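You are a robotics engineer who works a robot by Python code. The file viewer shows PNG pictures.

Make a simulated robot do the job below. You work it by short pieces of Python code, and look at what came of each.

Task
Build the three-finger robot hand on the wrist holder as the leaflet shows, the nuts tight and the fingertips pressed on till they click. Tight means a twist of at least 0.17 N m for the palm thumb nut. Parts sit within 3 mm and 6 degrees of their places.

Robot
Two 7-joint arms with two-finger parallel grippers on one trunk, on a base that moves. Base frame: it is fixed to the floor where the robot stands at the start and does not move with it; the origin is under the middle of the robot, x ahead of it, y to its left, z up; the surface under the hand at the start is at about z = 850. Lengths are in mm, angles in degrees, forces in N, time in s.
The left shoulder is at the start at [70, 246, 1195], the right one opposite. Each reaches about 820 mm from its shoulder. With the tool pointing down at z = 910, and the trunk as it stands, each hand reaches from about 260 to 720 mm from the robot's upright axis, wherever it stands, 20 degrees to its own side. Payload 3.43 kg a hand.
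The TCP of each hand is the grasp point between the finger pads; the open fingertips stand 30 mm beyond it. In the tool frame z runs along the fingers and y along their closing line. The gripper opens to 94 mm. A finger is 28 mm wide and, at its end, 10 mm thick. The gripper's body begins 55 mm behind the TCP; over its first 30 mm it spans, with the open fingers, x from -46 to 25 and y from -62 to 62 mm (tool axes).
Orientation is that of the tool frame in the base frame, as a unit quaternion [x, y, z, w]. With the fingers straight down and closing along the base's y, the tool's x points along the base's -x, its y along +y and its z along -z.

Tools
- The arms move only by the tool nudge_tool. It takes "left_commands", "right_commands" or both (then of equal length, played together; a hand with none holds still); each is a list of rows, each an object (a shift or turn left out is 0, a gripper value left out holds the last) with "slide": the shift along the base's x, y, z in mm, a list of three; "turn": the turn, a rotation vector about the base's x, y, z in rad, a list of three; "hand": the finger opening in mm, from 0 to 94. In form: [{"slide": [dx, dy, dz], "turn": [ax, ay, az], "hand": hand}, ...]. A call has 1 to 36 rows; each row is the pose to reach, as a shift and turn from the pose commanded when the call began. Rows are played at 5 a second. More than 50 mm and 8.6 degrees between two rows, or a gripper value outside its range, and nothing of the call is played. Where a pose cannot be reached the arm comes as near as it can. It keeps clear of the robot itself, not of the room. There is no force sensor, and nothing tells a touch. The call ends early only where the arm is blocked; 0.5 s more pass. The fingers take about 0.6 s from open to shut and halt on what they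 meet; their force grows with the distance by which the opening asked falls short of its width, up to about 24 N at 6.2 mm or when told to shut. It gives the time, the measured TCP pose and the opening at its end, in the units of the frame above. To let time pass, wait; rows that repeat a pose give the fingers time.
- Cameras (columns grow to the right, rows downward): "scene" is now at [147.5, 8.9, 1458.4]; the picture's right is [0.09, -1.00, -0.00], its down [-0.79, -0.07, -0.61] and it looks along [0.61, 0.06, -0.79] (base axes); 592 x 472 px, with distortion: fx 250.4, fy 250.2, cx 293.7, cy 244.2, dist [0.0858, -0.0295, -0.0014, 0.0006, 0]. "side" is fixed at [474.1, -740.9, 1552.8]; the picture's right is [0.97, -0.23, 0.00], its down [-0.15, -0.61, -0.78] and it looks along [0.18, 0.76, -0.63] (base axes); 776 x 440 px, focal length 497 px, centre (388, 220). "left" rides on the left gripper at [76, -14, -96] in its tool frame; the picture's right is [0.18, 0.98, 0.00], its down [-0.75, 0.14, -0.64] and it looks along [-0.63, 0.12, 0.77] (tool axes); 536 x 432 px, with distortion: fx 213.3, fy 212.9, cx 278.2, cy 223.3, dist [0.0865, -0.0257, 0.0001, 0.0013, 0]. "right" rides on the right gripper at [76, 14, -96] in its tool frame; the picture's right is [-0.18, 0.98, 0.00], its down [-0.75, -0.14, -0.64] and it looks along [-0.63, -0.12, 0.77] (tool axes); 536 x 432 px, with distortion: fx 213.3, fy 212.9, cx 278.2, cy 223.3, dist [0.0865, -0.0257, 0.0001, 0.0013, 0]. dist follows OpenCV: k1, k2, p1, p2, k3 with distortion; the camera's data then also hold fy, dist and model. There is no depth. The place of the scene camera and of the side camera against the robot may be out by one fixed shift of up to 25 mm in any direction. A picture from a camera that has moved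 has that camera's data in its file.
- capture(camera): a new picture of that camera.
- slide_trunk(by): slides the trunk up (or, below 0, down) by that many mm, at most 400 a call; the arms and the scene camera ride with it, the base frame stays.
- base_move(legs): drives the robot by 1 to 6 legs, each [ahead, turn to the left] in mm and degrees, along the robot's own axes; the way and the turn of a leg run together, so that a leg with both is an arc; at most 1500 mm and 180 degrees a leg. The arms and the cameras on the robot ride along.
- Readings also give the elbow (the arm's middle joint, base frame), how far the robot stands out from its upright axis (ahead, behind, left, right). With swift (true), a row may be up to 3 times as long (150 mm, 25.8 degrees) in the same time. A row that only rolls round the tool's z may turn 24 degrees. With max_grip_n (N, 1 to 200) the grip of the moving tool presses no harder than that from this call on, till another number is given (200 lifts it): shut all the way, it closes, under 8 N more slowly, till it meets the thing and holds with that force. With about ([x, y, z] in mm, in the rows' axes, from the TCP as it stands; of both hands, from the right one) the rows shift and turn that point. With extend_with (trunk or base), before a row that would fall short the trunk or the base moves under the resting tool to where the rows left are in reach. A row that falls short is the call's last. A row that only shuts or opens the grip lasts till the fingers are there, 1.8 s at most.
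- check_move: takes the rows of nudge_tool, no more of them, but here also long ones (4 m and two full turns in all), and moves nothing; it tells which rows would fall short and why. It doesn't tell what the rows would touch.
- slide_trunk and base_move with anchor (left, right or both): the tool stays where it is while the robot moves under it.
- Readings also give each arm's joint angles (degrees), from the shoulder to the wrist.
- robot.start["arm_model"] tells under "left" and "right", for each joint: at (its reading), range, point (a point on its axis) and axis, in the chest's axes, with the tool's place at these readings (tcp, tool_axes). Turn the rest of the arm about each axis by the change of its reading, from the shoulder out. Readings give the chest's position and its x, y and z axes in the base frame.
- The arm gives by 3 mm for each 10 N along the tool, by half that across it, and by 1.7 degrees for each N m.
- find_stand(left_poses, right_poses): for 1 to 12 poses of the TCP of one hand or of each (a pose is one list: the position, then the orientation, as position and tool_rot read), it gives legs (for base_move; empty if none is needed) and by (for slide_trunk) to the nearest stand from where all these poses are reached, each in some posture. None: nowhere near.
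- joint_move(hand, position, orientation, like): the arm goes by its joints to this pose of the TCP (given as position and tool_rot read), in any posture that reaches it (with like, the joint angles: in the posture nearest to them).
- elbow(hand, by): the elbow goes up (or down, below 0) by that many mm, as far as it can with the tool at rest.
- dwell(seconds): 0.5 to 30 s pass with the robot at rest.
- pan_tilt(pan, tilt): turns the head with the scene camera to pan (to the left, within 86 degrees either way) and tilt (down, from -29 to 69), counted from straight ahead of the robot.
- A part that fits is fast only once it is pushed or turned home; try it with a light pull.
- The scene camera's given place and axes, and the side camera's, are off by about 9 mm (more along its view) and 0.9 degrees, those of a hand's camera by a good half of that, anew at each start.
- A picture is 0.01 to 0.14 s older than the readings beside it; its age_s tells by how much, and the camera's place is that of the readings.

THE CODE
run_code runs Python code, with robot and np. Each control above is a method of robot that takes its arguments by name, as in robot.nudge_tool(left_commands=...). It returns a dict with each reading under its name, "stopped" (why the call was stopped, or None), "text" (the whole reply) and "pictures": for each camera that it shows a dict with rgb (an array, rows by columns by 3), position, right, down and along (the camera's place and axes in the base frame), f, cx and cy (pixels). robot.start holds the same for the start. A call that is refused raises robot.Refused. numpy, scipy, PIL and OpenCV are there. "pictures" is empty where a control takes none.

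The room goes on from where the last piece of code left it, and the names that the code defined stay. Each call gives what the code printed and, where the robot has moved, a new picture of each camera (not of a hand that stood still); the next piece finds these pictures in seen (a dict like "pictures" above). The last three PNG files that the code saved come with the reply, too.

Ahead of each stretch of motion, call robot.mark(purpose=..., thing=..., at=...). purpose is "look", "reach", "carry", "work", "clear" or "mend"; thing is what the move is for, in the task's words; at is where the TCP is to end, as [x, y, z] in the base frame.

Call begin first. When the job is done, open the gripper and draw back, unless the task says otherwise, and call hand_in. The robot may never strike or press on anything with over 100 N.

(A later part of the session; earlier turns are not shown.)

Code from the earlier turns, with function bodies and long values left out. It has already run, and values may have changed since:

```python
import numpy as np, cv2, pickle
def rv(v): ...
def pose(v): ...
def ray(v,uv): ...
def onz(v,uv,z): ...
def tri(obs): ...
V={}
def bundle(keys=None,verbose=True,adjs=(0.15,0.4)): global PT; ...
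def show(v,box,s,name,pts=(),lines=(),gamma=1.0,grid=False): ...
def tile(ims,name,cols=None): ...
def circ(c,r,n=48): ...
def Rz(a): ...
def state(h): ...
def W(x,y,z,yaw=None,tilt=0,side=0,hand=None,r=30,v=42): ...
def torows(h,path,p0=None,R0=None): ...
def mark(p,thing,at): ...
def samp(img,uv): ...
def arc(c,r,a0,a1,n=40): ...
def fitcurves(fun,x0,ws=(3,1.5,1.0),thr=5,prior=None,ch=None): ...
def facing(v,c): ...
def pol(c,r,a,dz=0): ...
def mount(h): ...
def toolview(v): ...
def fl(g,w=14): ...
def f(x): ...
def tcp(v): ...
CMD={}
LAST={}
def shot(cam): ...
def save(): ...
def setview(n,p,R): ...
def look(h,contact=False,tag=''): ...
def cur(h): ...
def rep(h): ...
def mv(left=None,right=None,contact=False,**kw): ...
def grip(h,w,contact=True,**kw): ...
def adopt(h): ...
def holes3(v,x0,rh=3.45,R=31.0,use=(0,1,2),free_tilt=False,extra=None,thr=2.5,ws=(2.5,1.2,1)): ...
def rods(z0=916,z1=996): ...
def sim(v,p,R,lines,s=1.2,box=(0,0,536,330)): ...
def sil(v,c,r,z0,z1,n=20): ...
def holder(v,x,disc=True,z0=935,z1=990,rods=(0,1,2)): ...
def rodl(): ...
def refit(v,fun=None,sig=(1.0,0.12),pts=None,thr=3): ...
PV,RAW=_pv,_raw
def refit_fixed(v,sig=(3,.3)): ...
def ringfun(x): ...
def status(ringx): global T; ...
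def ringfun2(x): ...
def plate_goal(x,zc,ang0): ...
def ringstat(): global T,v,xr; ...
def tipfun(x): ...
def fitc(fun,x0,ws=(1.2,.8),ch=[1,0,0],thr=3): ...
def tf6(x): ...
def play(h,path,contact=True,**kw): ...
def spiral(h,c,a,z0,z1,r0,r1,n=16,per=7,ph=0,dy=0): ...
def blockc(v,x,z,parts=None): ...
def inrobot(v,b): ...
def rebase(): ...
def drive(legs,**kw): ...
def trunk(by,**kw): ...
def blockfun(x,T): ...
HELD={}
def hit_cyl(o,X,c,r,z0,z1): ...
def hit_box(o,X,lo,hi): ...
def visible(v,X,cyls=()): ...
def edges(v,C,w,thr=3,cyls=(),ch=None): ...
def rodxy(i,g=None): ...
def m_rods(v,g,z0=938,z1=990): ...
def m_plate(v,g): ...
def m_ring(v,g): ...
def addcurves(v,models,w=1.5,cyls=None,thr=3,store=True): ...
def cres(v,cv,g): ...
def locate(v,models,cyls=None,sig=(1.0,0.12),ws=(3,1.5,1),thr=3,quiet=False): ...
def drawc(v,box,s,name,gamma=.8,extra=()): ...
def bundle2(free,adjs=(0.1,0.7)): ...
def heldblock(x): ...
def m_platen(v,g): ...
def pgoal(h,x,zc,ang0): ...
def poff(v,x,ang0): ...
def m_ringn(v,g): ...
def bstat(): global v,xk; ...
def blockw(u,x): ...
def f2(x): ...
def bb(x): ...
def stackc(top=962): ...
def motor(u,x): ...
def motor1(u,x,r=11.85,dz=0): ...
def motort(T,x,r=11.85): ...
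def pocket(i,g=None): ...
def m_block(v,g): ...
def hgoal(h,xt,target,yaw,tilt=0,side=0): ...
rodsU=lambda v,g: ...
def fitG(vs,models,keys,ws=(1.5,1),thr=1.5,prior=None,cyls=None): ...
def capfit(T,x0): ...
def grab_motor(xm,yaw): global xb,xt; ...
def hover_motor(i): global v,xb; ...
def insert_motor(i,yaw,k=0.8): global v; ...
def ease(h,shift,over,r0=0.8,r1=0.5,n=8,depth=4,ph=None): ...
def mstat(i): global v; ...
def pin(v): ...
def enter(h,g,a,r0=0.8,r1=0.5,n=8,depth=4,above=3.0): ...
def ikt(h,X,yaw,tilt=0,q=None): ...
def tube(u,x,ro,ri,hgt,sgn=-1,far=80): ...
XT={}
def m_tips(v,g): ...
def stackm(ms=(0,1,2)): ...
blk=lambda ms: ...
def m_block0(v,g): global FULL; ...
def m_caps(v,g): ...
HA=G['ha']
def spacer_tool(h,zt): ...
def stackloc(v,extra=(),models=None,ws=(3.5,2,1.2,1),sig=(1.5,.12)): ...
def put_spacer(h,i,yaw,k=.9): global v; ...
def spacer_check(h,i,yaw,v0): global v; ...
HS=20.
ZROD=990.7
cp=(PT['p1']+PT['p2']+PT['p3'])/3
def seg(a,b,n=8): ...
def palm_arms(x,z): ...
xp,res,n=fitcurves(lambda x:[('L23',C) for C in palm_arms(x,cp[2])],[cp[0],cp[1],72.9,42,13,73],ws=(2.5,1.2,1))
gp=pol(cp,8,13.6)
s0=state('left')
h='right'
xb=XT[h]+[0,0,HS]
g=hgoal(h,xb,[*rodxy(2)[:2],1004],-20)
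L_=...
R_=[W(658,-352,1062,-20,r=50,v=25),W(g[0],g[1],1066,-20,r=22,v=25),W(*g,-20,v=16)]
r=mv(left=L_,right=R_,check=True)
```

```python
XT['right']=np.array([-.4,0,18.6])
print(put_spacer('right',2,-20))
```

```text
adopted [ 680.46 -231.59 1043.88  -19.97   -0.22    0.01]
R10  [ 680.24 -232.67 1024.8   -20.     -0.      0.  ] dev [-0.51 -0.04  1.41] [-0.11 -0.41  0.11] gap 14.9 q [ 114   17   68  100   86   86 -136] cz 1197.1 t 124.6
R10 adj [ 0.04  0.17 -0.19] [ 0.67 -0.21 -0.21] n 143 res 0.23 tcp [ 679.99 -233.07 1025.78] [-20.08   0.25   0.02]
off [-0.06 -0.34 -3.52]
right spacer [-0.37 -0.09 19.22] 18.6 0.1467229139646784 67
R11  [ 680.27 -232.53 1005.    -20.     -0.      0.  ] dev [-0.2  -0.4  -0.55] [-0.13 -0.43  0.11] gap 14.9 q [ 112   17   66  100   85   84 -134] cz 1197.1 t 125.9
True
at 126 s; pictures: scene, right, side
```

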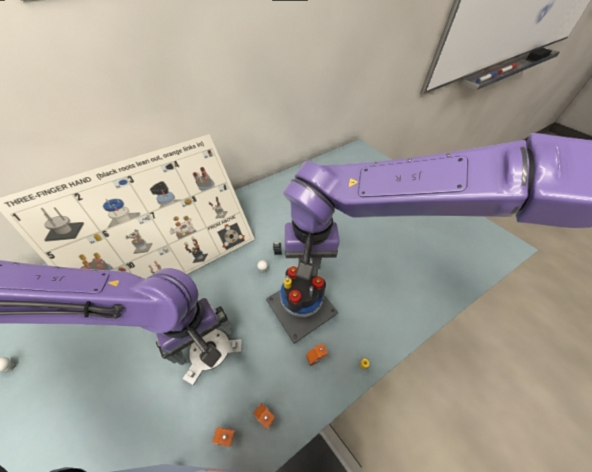

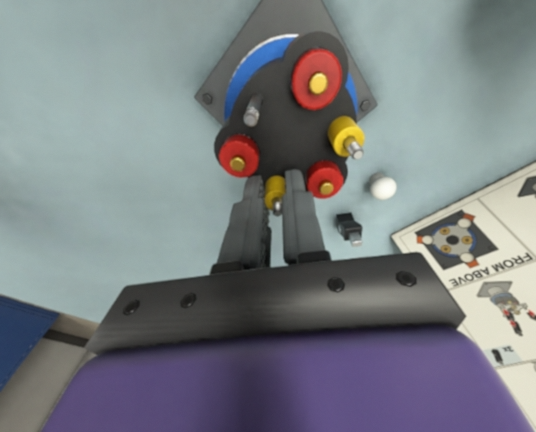

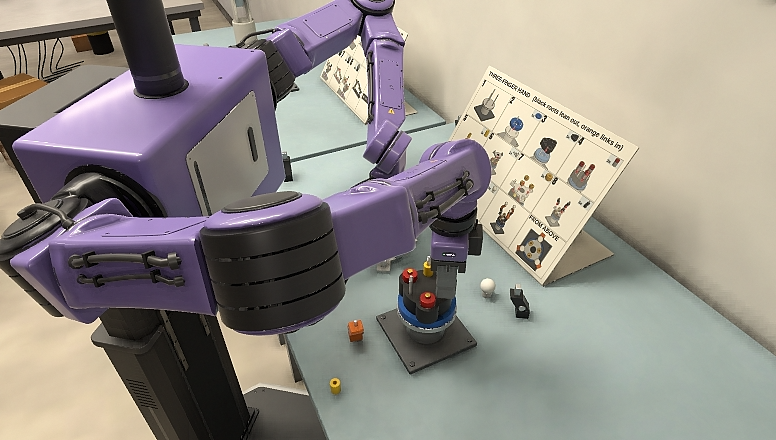

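```python
s0=state('right'); mark('clear','yellow spacer',[s0[0],s0[1],1055]); grip('right',23); DONE=[0,2]
s3=PT['s3']; mark('reach','yellow spacer',[s3[0],s3[1],887])
R_=[W(s0[0],s0[1],1056,-20,r=20),W(570,-290,1040,-20,hand=34,r=55),W(s3[0]+12,s3[1],945,-20,r=20),W(s3[0],s3[1],915,-20,v=20)]
r=mv(right=R_,check=True)
def grab_spacer(h,q,yaw):
    u=LAST[h]; x,res,n=fitcurves(lambda x:tube(u,[x[0],x[1],867.6],8.07,3.35,18.5),q[:2],ws=(4,2,1.2,1)); print(h,x,res,n)
    assert res<.25 and np.linalg.norm(x-q[:2])<3
    mv(**{h:[W(x[0],x[1],902,yaw,r=6,v=14),W(x[0],x[1],887,yaw,v=9)]}); grip(h,0)
    XT[h]=spacer_tool(h,CMD[h][0][2]-868.0)
if 'every row' in r['text']:
    mv(right=R_); grab_spacer('right',s3,-20)
```

```text
R12  [ 680.27 -232.53 1005.    -20.     -0.      0.  ] dev [-0.32 -0.34 -0.89] [-0.13 -0.37 -0.1 ] gap 22.9 q [ 112   17   66  100   85   84 -134] cz 1197.1 t 126.5
11 rows; every row is in reach
R13  [ 488.95 -288.33  915.06  -20.21    0.34    0.23] dev [-1.1  -3.43  0.07] [ 0.11 -0.46 -0.24] gap 33.9 q [ 111   44   50  140   60   74 -112] cz 1199.1 t 129.2
right [ 489.77 -286.11] 0.12718415963887322 69
R14  [ 490.89 -285.01  886.6   -19.85   -0.1    -0.12] dev [ 1.74  1.69 -0.62] [-0.13  0.22  0.25] gap 33.9 q [ 107   40   48  137   56   71 -109] cz 1199.1 t 130.5
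R15  [ 490.89 -285.01  886.6   -19.85   -0.1    -0.12] dev [ 0.76  0.54 -0.42] [-0.05  0.08  0.09] gap 15.0 q [ 107   40   48  137   56   71 -109] cz 1199.1 t 131.0
right spacer [-0.39 -0.25 18.99] 18.59835813979896 0.18725433119475388 62
at 131 s; pictures: scene, right, side
```

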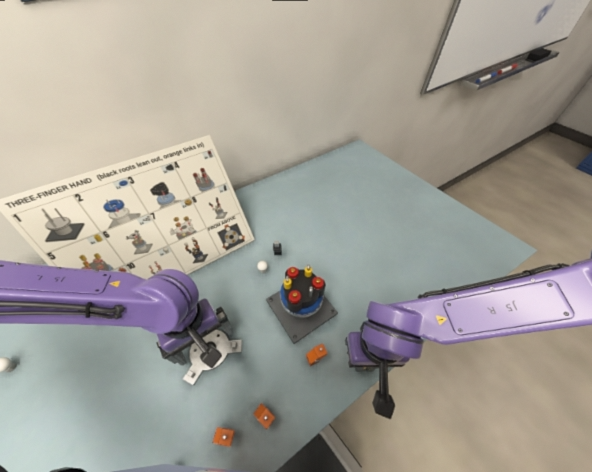

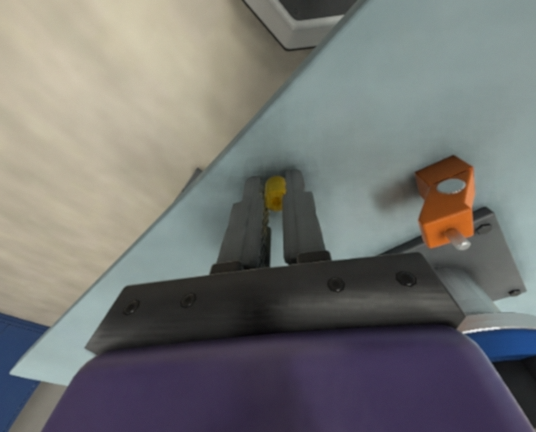

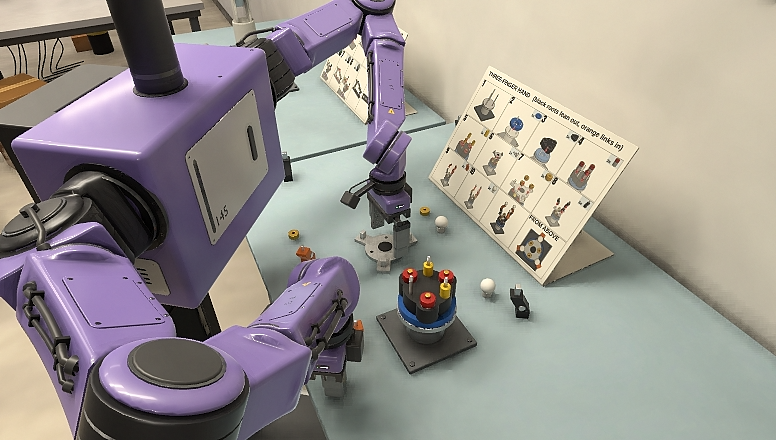

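```python
def palmfun(u,x,sg=1):
    """x: centre of the top face, angle of a hole, two tilts. sg=1 world, -1 tool"""
    Tm=rv([np.radians(x[4]),np.radians(x[5]),0]) if len(x)>4 else np.eye(3); c=np.array(x[:3]); t=pose(V[u])[1]; o=[]
    for i in range(3):
        a=x[3]+120*i; o.append(circ(pol([0,0,0],31,a),3.4,20))
        Rm=Rz(a+60)
        for s in(1,-1): o.append(seg([46,s*13.05,0],[67,s*13.05,0])@Rm.T)
        o.append(seg([70.1,-10,0],[70.1,10,0])@Rm.T); o.append(arc([0,0,0],42.05,a-35,a+35,12))
    return [(u,C@Tm.T+c) for C in o]
def farside(u,x,L):
    """keep the holes and the outline edges of the top face only"""
    t=pose(V[u])[1]; c=np.array(x[:3]); keep=[]
    for k,(_,C) in enumerate(L):
        if k%5==0: keep.append(k); continue
        m=C[len(C)//2]; d=C[-1]-C[0]; n=np.array([d[1],-d[0],0]); i=k//5
        ref=c if k%5>2 else pol(c,56,x[3]+120*i+60)
        n*=np.sign(n@(m-ref))
        if n@(t-m)<0: keep.append(k)
    return keep
u=LAST['left']; x0=[*cp,73.6]; keep=farside(u,x0,palmfun(u,x0))
xp,res,n=fitcurves(lambda x:[palmfun(u,x)[k] for k in keep],x0,ws=(3,1.5,1)); print(xp,res,n,keep)
gp=pol(xp[:3],8,xp[3]-60); zg=xp[2]+23.8; print(gp,zg)
h='right'; xb=XT[h]+[0,0,HS]; g=hgoal(h,xb,[*rodxy(1)[:2],1004],-20)
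mark('carry','yellow spacer',[g[0],g[1],1005])
R_=[W(494,-285,935,-20,r=25),W(560,-260,1060,-20,r=45),W(g[0],g[1],1066,-20,r=22,v=25),W(*g,-20,v=16)]
L_=[W(gp[0],gp[1],893,xp[3]-60,r=5,v=8),W(gp[0],gp[1],zg,xp[3]-60,v=5)]
r=mv(left=L_,right=R_,check=True)
if 'every row' in r['text']:
    mv(left=L_,right=R_)
    v=LAST[h]; HELD[v]=[(XT[h][:2],9.5,XT[h][2]-1,XT[h][2]+21)]
    stackloc(v,extra=[(rodxy(j),9,962,983) for j in DONE]); p,R=tcp(v); print('off',p+R@xb-[*rodxy(1)[:2],ZROD]); spacer_tool(h,XT[h][2])
    u=LAST['left']+'t'; x0=[8,0,23.8,0]; keep=farside(u,x0,palmfun(u,x0)); xq,res,n=fitcurves(lambda x:[palmfun(u,x)[k] for k in keep],x0,ws=(3,1.5,1)); print('palm in tool',xq,res,n)
    tile([drawc(v,(190,110,390,280),4,None,gamma=.6),show(u,(150,80,430,280),3.3,None,lines=[palmfun(u,xq)[k][1] for k in keep])],'a.png')
```

```text
[641.07  17.79 856.84  73.53] 0.11861528971260334 132 [0, 2, 3, 4, 5, 6, 8, 10, 11, 12, 13, 14]
[648.85  19.66 856.84] 880.6432720074183
11 rows; every row is in reach
L66  [647.86  19.58 880.7   13.61   0.03   0.23] dev [-1.61 -0.12  0.08] [0.38 0.03 0.14] gap 94.2 q [115  60  36 140 -87 -71 137] cz 1197.0 t 133.7
R16  [ 628.63 -215.35 1040.74  -20.14    0.04    0.03] dev [-0.56  1.18 -2.15] [ 0.02 -0.05 -0.16] gap 14.8 q [ 118   21   70  111   86   87 -128] cz 1197.0 t 133.7
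R16 adj [-0.04  0.1  -0.01] [0.2  1.54 0.28] n 115 res 0.16 tcp [ 628.66 -213.89 1040.93] [-20.15  -0.04  -0.04]
off [-0.5   2.47 11.63]
right spacer [-0.31 -0.17 19.46] 18.59835813979896 0.23683213788516874 61
palm in tool [ 7.   -0.91 24.4   0.02] 0.12791913007948935 133
at 134 s; pictures: scene, right, left, side, a.png
```

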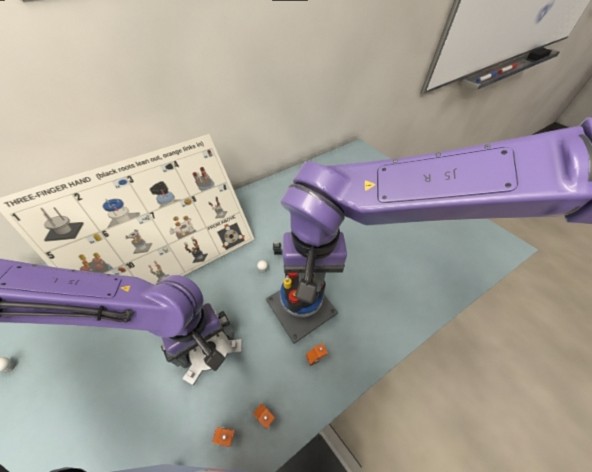

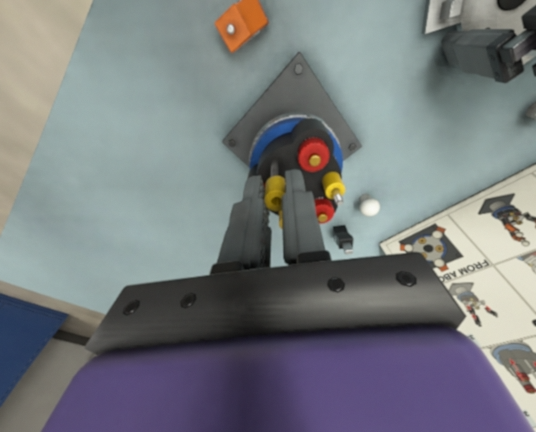

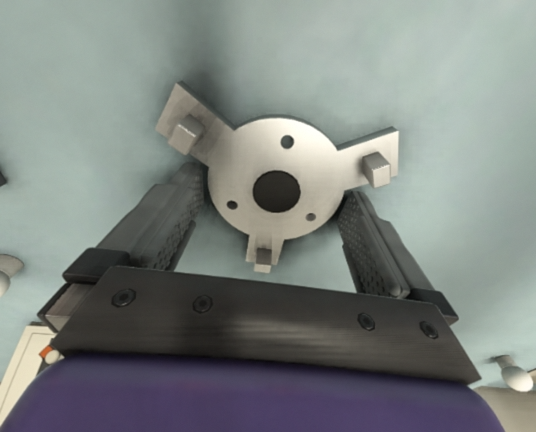

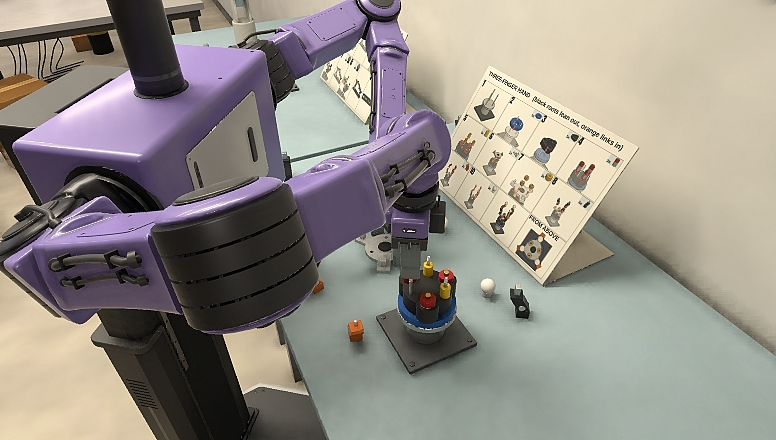

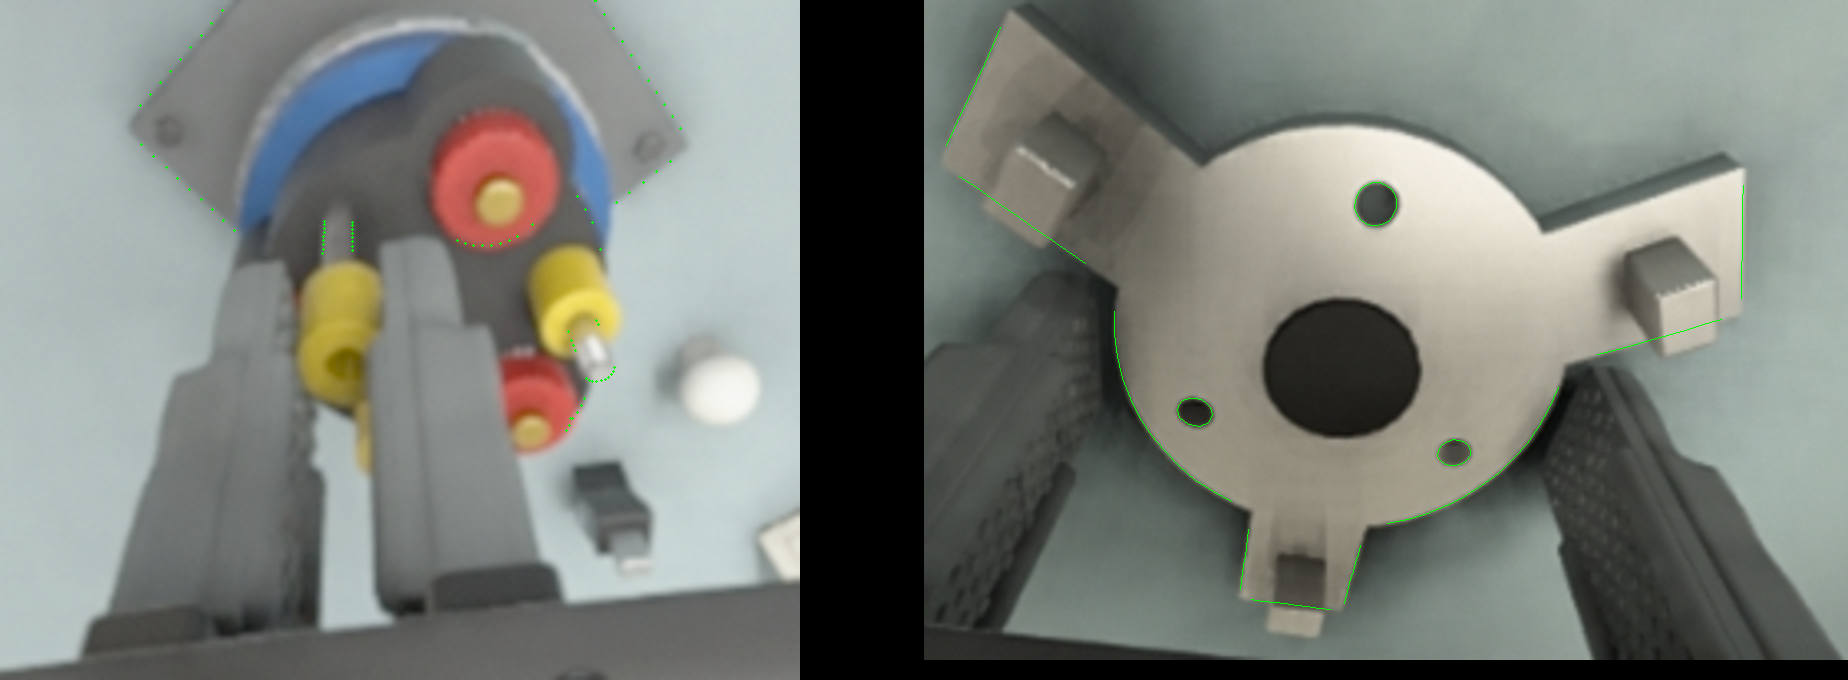

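```python
XT['right'][1]=-0.1
print(put_spacer('right',1,-20,k=.85))
```

```text
adopted [ 628.66 -213.89 1040.93  -20.15   -0.04   -0.04]
R17  [ 629.01 -216.13 1024.8   -20.     -0.      0.  ] dev [-0.79 -1.28  4.72] [ 0.02 -0.26 -0.21] gap 14.8 q [ 116   21   69  112   85   85 -127] cz 1197.2 t 136.1
R17 adj [ 0.17 -0.07  0.04] [-0.05 -0.51  0.2 ] n 101 res 0.16 tcp [ 628.31 -217.58 1029.69] [-20.17   0.24   0.29]
off [-0.54 -0.93  0.39]
right spacer [-0.38 -0.15 19.64] 18.59835813979896 0.1860576853935838 60
False
at 136 s; pictures: scene, right, side
```

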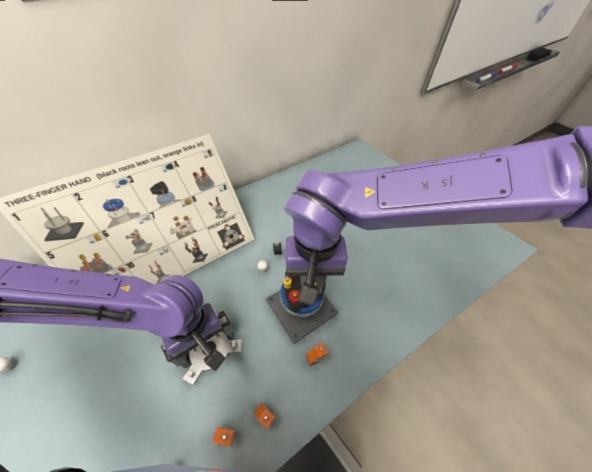

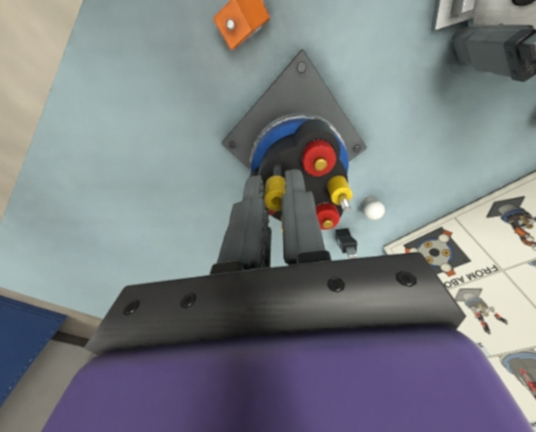

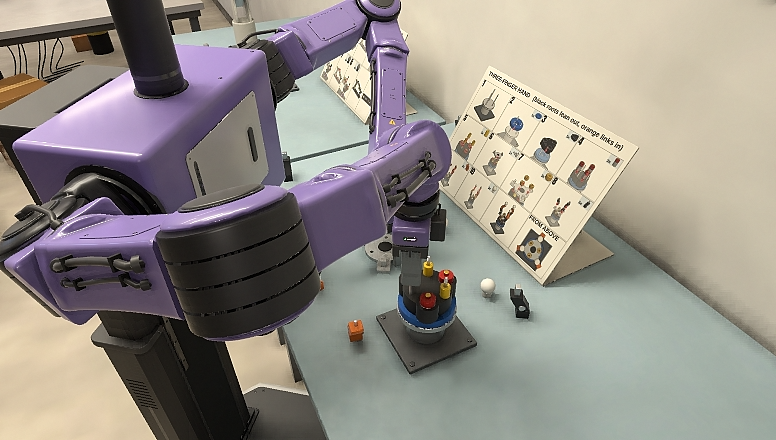

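```python
CEX={h:CMD[h][0].copy() for h in CMD}; BLOG={'left':[],'right':[]}
_torows=torows
def nudge(**kw):
    r=robot.nudge_tool(**kw)
    for h in CEX:
        if h+'_commands' in kw:
            if r.get('stopped'): BLOG[h].clear(); CEX[h]=np.array(r[h+'_position'],float)
            else: CEX[h]=CEX[h]+np.array(kw[h+'_commands'][-1].get('slide',[0,0,0]))
    return r
for f_ in('lib5.py','lib9.py'):
    src=open(f_).read().replace('robot.nudge_tool(','nudge(')
    if f_=='lib5.py': src=src[src.index('def go('):src.index('def mark(')]
    exec(src)
def blog(h,tag=''):
    b=tcp(LAST[h])[0]-CEX[h]; BLOG[h].append((LAST[h],tag,b)); print('bias',b,'mean',np.mean([x[2] for x in BLOG[h]],0))
v0=LAST['right']
ease('right',[.5,.85],4.9,r0=.9,r1=.6,n=9)
print(spacer_check('right',1,-20,v0))
```

```text
R18  [ 629.51 -215.28 1025.7   -20.     -0.      0.  ] dev [-0.45 -1.48  0.84] [-0.07  0.01 -0.03] gap 14.8 q [ 116   21   69  111   85   85 -127] cz 1197.0 t 139.1
R18 adj [ 0.13 -0.11 -0.02] [-0.45 -0.22  0.86] n 101 res 0.15 tcp [ 628.77 -216.8  1027.44] [-20.05   0.08   0.08]
off [-0.23 -0.24 -1.86]
right spacer [-0.35 -0.17 19.63] 18.59835813979896 0.15269206370329033 58
False
at 139 s; pictures: scene, side
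```

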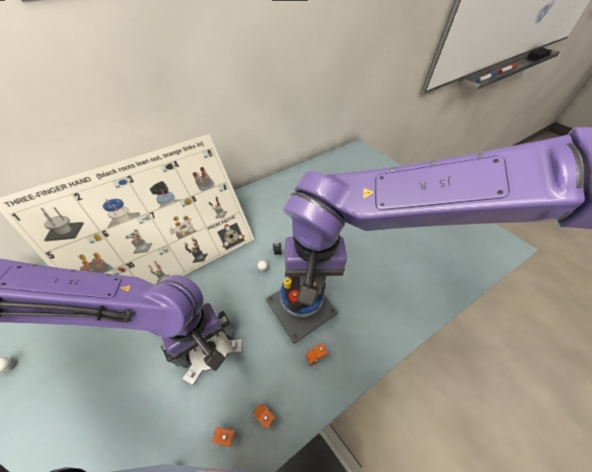

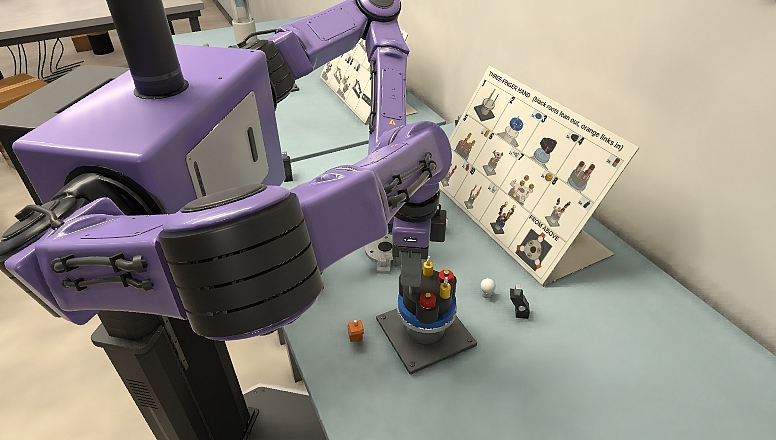

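```python
s0=state('right')
mv(right=[W(s0[0]+.1,s0[1]+.1,s0[2]-5,-20,v=4)],contact=True)
if RAW[LAST['right']][0][2]<2.5:
    mv(right=[W(s0[0]+.1,s0[1]+.1,1004,-20,v=7)],contact=True); spacer_tool('right',18.6)
```

```text
R19  [ 629.61 -215.18 1020.7   -20.     -0.      0.  ] dev [ 0.22 -1.76  1.86] [-0.01 -0.05 -0.07] gap 14.8 q [ 116   21   69  111   85   85 -127] cz 1197.0 t 139.8
R20  [ 629.61 -215.18 1004.    -20.     -0.      0.  ] dev [-0.38 -1.69  0.72] [-0.02 -0.05 -0.13] gap 14.8 q [ 114   20   68  111   83   83 -125] cz 1197.0 t 140.9
right spacer [-0.38 -0.36 19.73] 18.6 0.15565133057174854 46
at 141 s; pictures: scene, right, side
```

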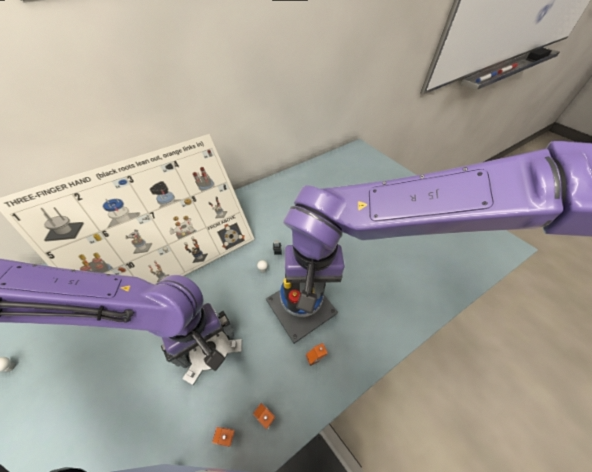

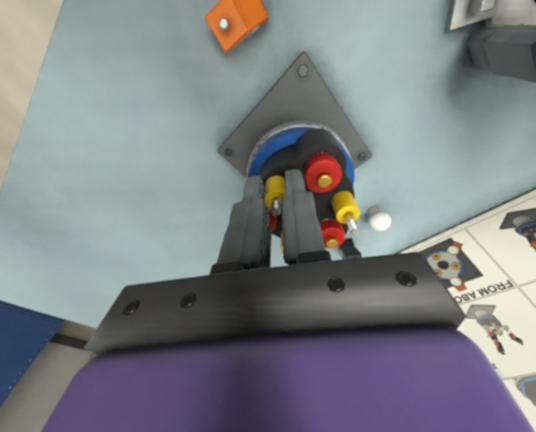

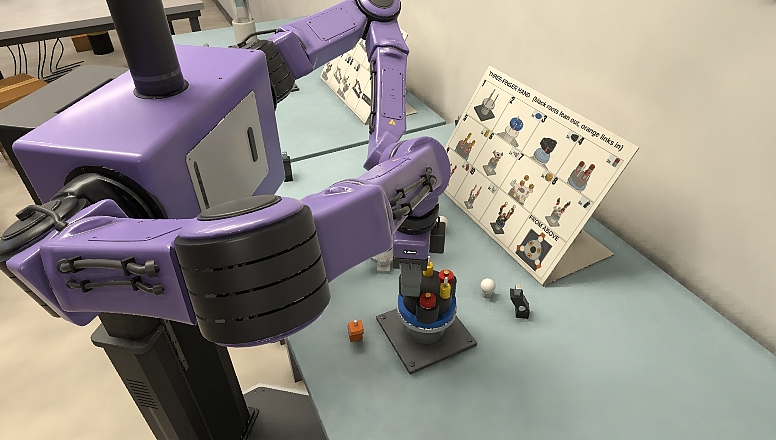

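```python
s0=state('right'); mark('clear','yellow spacer',[520,-410,1150]); grip('right',23); DONE=[0,1,2]
p,R=CMD['left']; g=p+R@[-1.2,-0.7,1.0]; yl=state('left')[3]
mv(right=[W(s0[0],s0[1],1060,-20,r=25),W(520,-410,1150,-22,hand=40)],left=[W(*g,yl,v=3)])
mark('reach','palm plate',g)
grip('left',0)
u=LAST['left']+'t'; x0=[8,0,23.5,0,0,0]; keepP=farside(u,x0,palmfun(u,x0)); xq,res,n=fitcurves(lambda x:[palmfun(u,x)[k] for k in keepP],x0,ws=(3,1.5,1)); print('palm in tool',xq,res,n)
```

```text
R21  [ 629.61 -215.18 1004.    -20.     -0.      0.  ] dev [ 0.2  -1.77  1.51] [-0.03 -0.08 -0.14] gap 22.9 q [ 114   20   68  111   83   83 -126] cz 1197.0 t 141.6
L67  [648.65  19.53 880.2   13.64  -0.09   0.02] dev [-1.27  0.8   1.19] [0.01 0.21 0.08] gap 94.2 q [115  60  36 139 -87 -71 137] cz 1197.0 t 144.1
R22  [ 518.47 -412.52 1151.3   -21.93    0.11    0.24] dev [-1.74 -2.87  1.48] [ 0.2  -0.21  0.08] gap 39.8 q [ 145   64   58  126   81  113 -165] cz 1197.0 t 144.1
L68  [648.65  19.53 880.2   13.64  -0.09   0.02] dev [-0.25  0.32  0.72] [0.   0.11 0.05] gap 83.4 q [115  60  36 139 -87 -71 137] cz 1197.0 t 145.0
palm in tool [ 7.77  0.08 23.6   0.13 -0.06 -0.16] 0.12759681597171246 132
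at 145 s; pictures: scene, right, left, side
```

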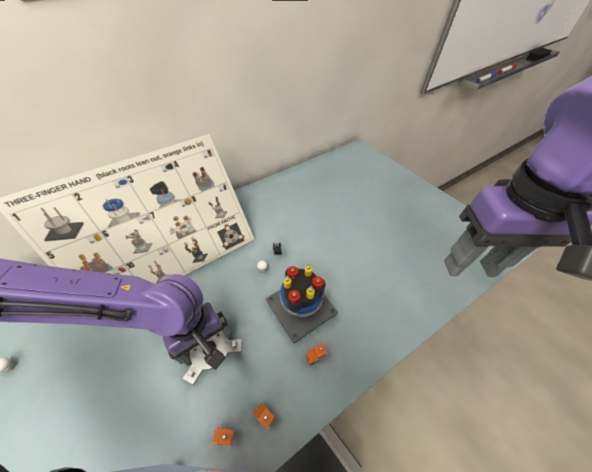

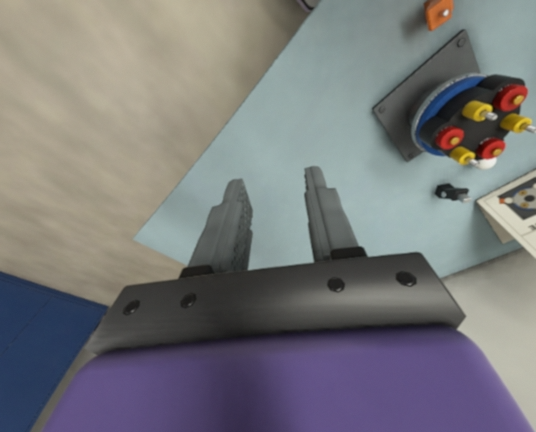

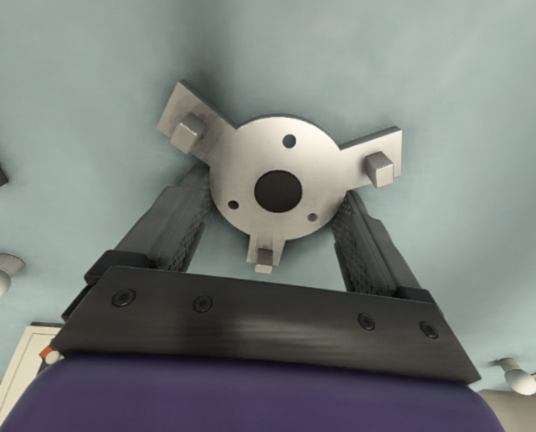

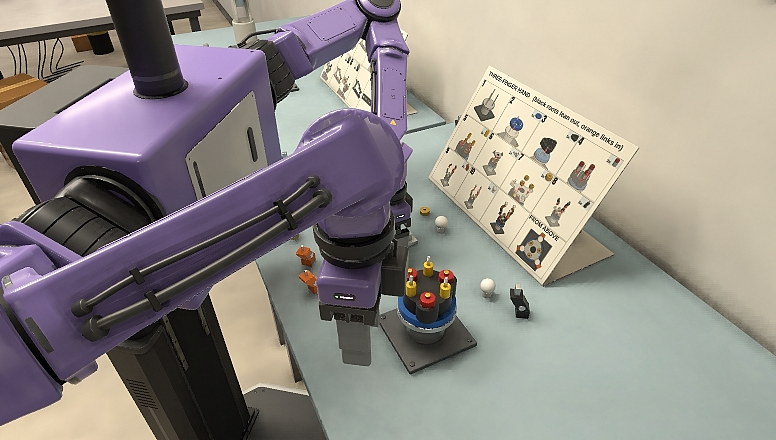

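```python
g,a=pgoal('left',xq,1012,HA+120); print(g,a)
mark('carry','palm plate',[g[0],g[1],1013])
L_=[W(649.5,18.5,900,13.6,r=10,v=14),W(678,-35,1000,13,r=50),W(672,-110,1056,12.6,r=40),W(g[0],g[1],1054,*a,r=16,v=25),W(*g,*a,v=10)]
r=mv(left=L_,check=True)
def heldpalm(x): return [(x[:2],43.5,x[2]-1,x[2]+9)]+[(pol(x[:3],rr_,x[3]+60+120*i)[:2],17,x[2]-15,x[2]+9) for i in range(3) for rr_ in(46,60)]
SP=[(rodxy(j),9,962,983) for j in range(3)]
def pstat():
    global xq,v
    v=LAST['left'];u=v+'t'; HELD[v]=heldpalm(xq)
    xq,res,n=fitcurves(lambda x:[palmfun(u,x)[k] for k in keepP if k%5],xq,ws=(1.5,1)); print('palm in tool',xq,res,n)
    stackloc(v,extra=SP); poff(v,xq,HA+120)
if 'every row' in r['text']:
    mv(left=L_); pstat(); blog('left'); drawc(v,(150,30,420,280),3.5,'a.png')
```

```text
[ 667.32 -208.4  1035.58] [12.6  -0.16 -0.06]
13 rows; every row is in reach
L69  [ 667.12 -208.69 1035.67   12.7     0.17   -0.2 ] dev [-0.23 -0.34  0.11] [-0.07 -0.41  0.12] gap 83.4 q [122  18  63 106 -40 -81 136] cz 1196.1 t 148.2
palm in tool [ 7.73  0.4  23.61  0.43  0.7   0.06] 0.12607208737829748 66
L69 adj [ 0.    0.   -0.01] [-0.04  0.19 -0.47] n 20 res 0.11 tcp [ 667.08 -208.5  1035.2 ] [12.7   0.17 -0.2 ]
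offset [  -0.13    0.19 1011.57] yaw -0.2 normal [-0.3   0.85]
bias [-0.78  0.23  0.12] mean [-0.78  0.23  0.12]
at 148 s; pictures: scene, left, side, a.png
```

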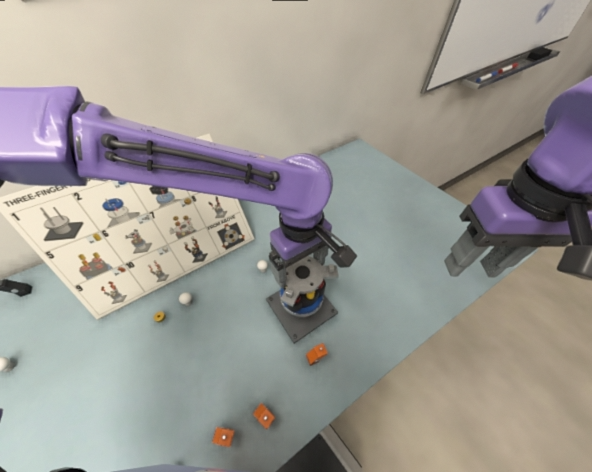

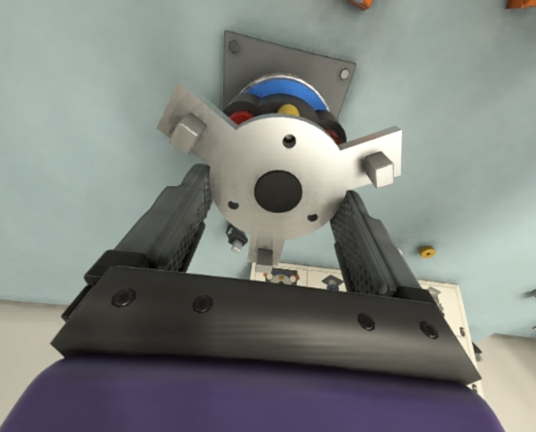

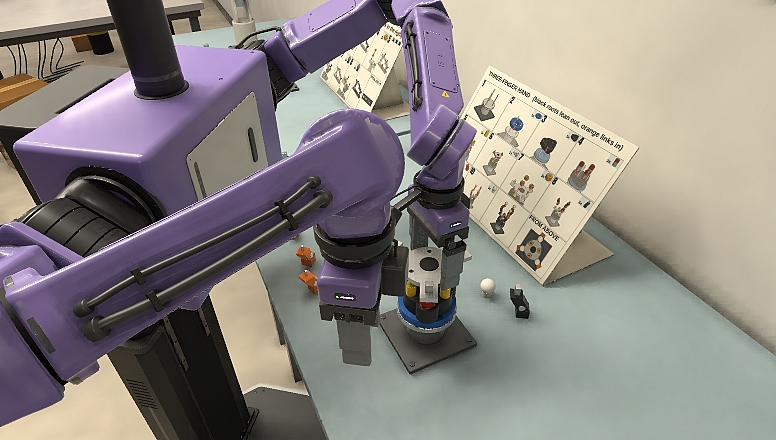

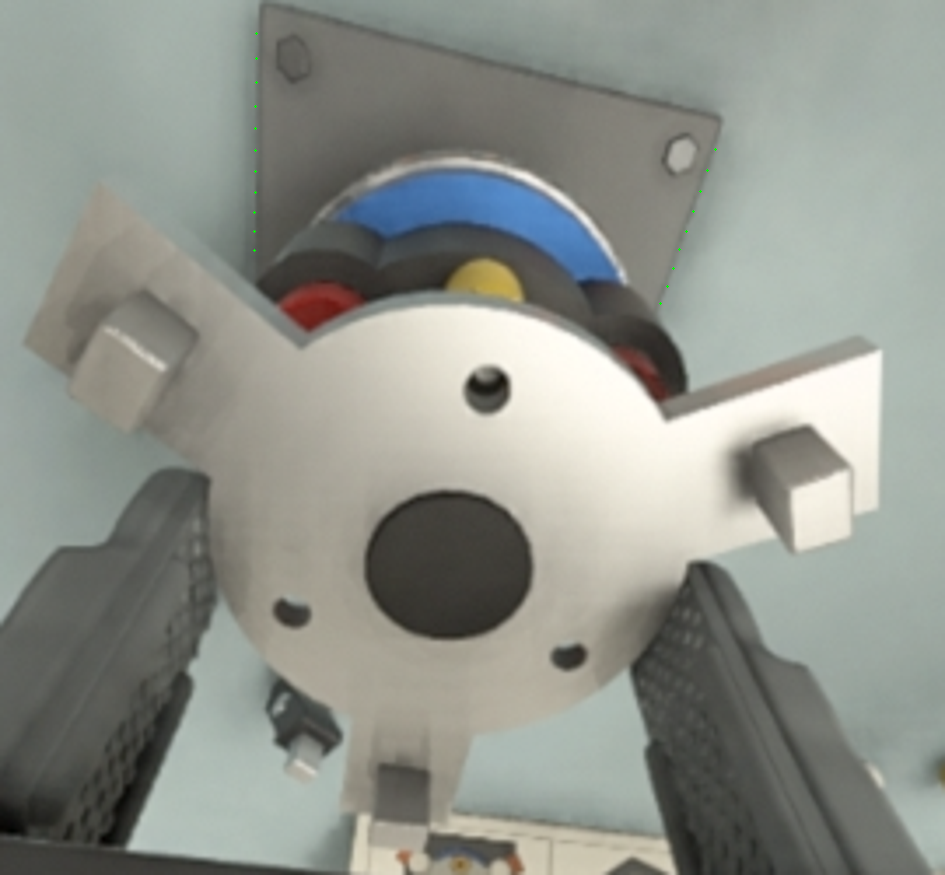

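```python
xq=np.array([7.77,0.08,23.6,0.13,-0.06,-0.16]); adopt('left')
g,a=pgoal('left',xq,1000.8,HA+120); print(g,a)
mv(left=[W(*g,*a,v=4)],contact=True)
v=LAST['left'];u=v+'t'
def tipsT(u,x): return [(u,circ(pol(x[:3],31,x[3]+120*i),x[4],20)) for i in range(3)]
show(u,(215,120,335,235),9,'a.png',lines=[palmfun(u,xq)[k][1] for k in(0,5,10)]);
```

```text
adopted [ 667.08 -208.5  1035.2    12.7     0.17   -0.2 ]
[ 667.33 -208.4  1024.38] [12.6  -0.16 -0.06]
L70  [ 667.33 -208.4  1024.38   12.6    -0.16   -0.06] dev [-0.01  0.36 -0.49] [-0.19  0.12 -0.36] gap 83.4 q [121  18  62 106 -42 -79 135] cz 1196.1 t 149.3
at 149 s; pictures: scene, left, side, a.png
```

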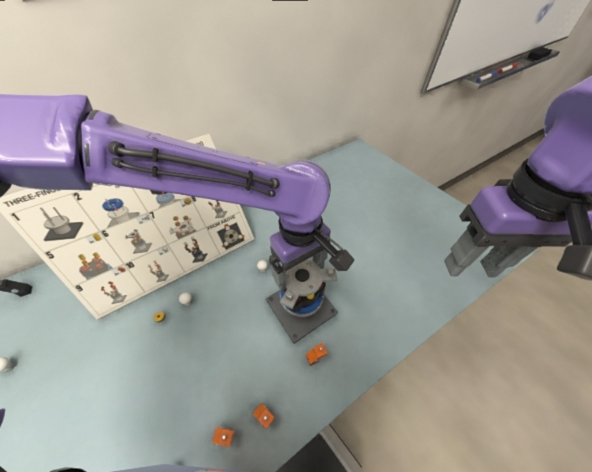

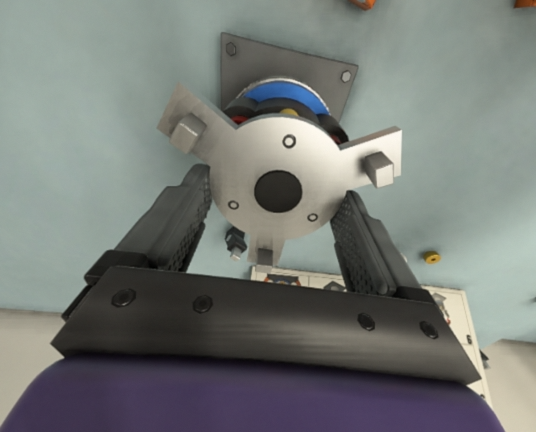

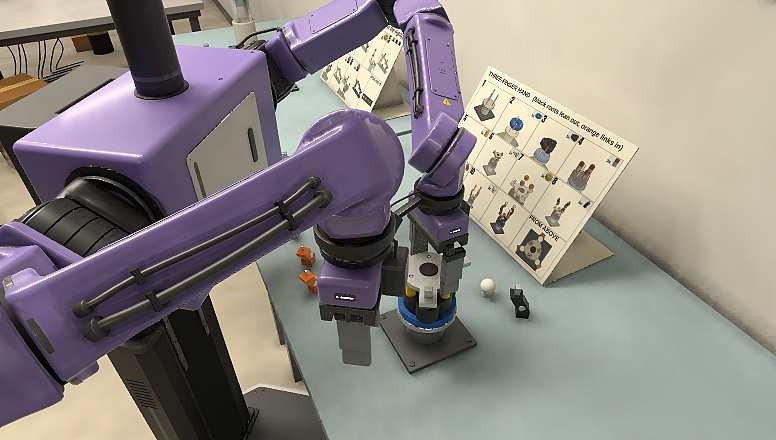

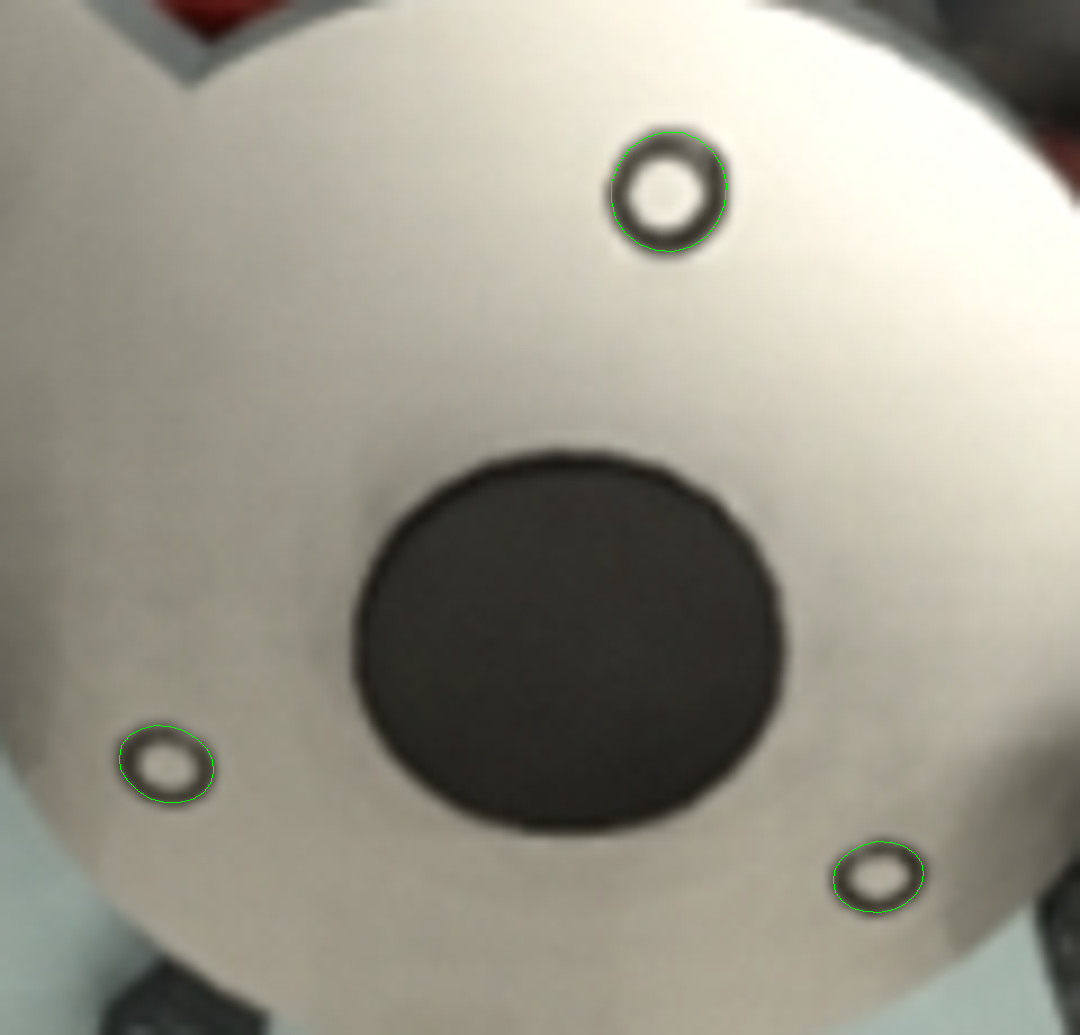

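```python
s0=state('left')
mv(left=[W(s0[0],s0[1],s0[2]-6,*s0[3:],v=3)],contact=True)
if RAW[LAST['left']][0][2]<1.6:
    mv(left=[W(s0[0],s0[1],1012,*s0[3:],v=3)],contact=True)
v=LAST['left'];u=v+'t'
show(u,(215,120,335,235),6,'a.png',lines=[palmfun(u,xq)[k][1] for k in(0,5,10)]);
```

```text
L71  [ 667.33 -208.4  1018.38   12.6    -0.16   -0.06] dev [-0.2   0.95 -0.76] [-0.32  0.2  -0.4 ] gap 83.4 q [120  18  62 106 -43 -78 135] cz 1196.1 t 150.3
L72  [ 667.33 -208.4  1012.     12.6    -0.16   -0.06] dev [0.14 0.94 2.22] [-0.14  0.06 -0.43] gap 83.4 q [120  18  61 106 -43 -78 135] cz 1196.3 t 151.1
at 151 s; pictures: scene, left, side, a.png
```

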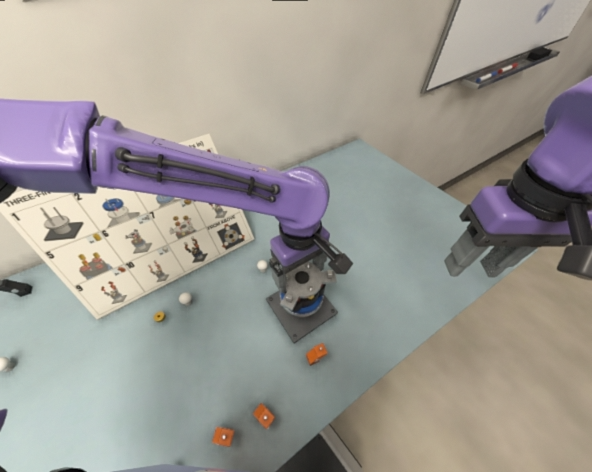

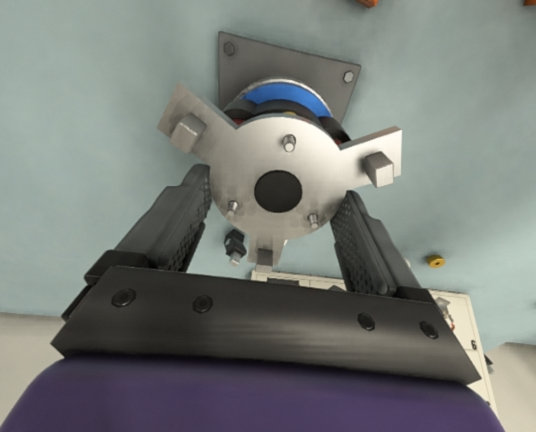

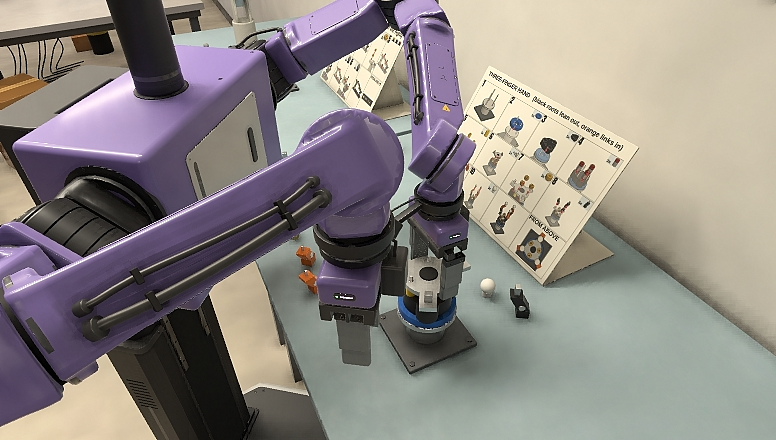

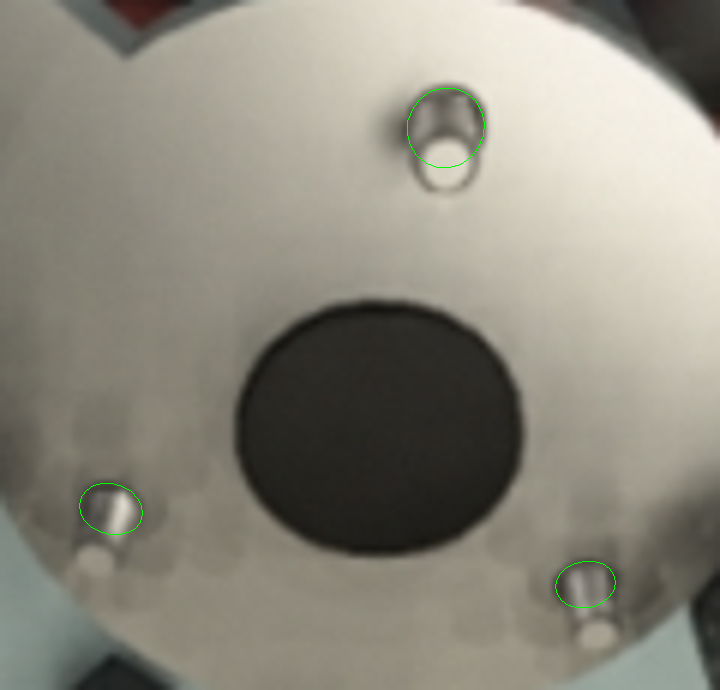

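```python
uv=lambda X:np.array([X[0]*np.cos(.218)+X[1]*np.sin(.218),-X[0]*np.sin(.218)+X[1]*np.cos(.218),X[2]]).round()
tl,e=tri([('S1',(97,141)),('S6',(234,119)),('D0',(489,66))]); print('leaflet top left',tl,uv(tl),e)
print('wall',[uv(onz('S7',q,0)) for q in[(441,190),(553,128)]],[uv(onz('S7',q,80)) for q in[(437,183),(553,121)]])
print('flap',[uv(onz('L42',q,850)) for q in[(157,2),(175,227)]],[uv(onz('L50',q,850)) for q in[(126,226)]], 'table back',uv(onz('L50',(250,259),848)))
t,r=ray('L50t',[(107,267),(431,305),(52,345),(480,378)]); print([ (t+d*((25-t[0])/d[0])).round(1) for d in r])
print('nR',onz('L50',(178,249),860),onz('L50',(178,249),855),PT['nR'],PT['nM'],PT['nF'])
def nutfun(u,x,ro,ri,hgt,sgn=-1): return tube(u,x,ro,ri,hgt,sgn)
xn,res,n=fitcurves(lambda x:nutfun('L24',[x[0],x[1],PT['nF'][2]],*x[2:])+nutfun('L26',[x[0],x[1],PT['nF'][2]],*x[2:]),[*PT['nF'][:2],12,3.3,11],ws=(3,1.5,1)); print(xn,res,n)
tile([show('L26',(25,65,115,140),7,None),show('L24',(70,55,150,125),7,None,lines=[C for _,C in nutfun('L24',[*xn[:2],PT['nF'][2]],*xn[2:])])],'a.png')
```

```text
leaflet top left [ 950.61  284.18 1111.62] [ 990.   72. 1112.] [-0.25 -0.1   0.28  0.25  0.04 -0.01]
wall [array([ 1116., -2143.,     0.]), array([ 1102., -3821.,     0.])] [array([ 1149., -2080.,    80.]), array([ 1129., -3755.,    80.])]
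flap [array([850.,  70., 850.]), array([1032.,   76.,  850.])] [array([1034.,   74.,  850.])] table back [1096.  206.  848.]
[array([ 25. , -46.1, -56.5]), array([ 25. ,  43.3, -56.6]), array([ 25. , -45. , -74.4]), array([ 25. ,  44.6, -74.2])]
nR [1009.67  352.79  860.  ] [1015.44  350.49  855.  ] [1004.    352.94  869.09] [755.15 114.19 862.01] [458.29 103.33 861.68]
[458.71 102.4   11.38   3.35  12.71] 0.42717331241632717 126
at 151 s; pictures: a.png
```

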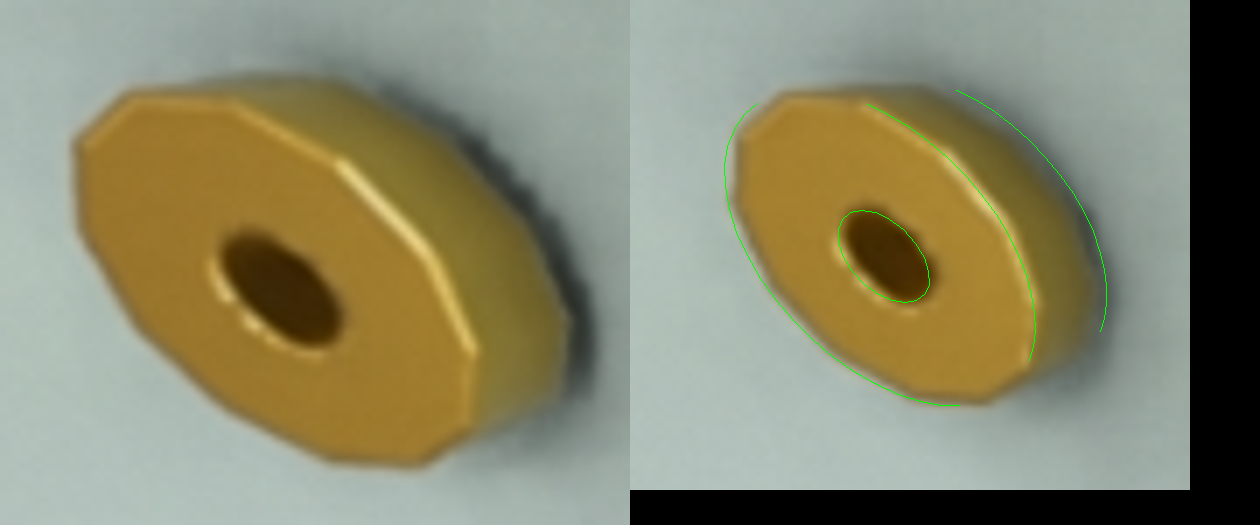

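```python
tile([show('L2',(395,60,480,135),6,None,gamma=.5),show('L0',(390,145,435,185),10,None,gamma=.5),show('L50',(340,85,425,140),6,None,gamma=.5)],'a.png')
```

```text
at 151 s; pictures: a.png
```

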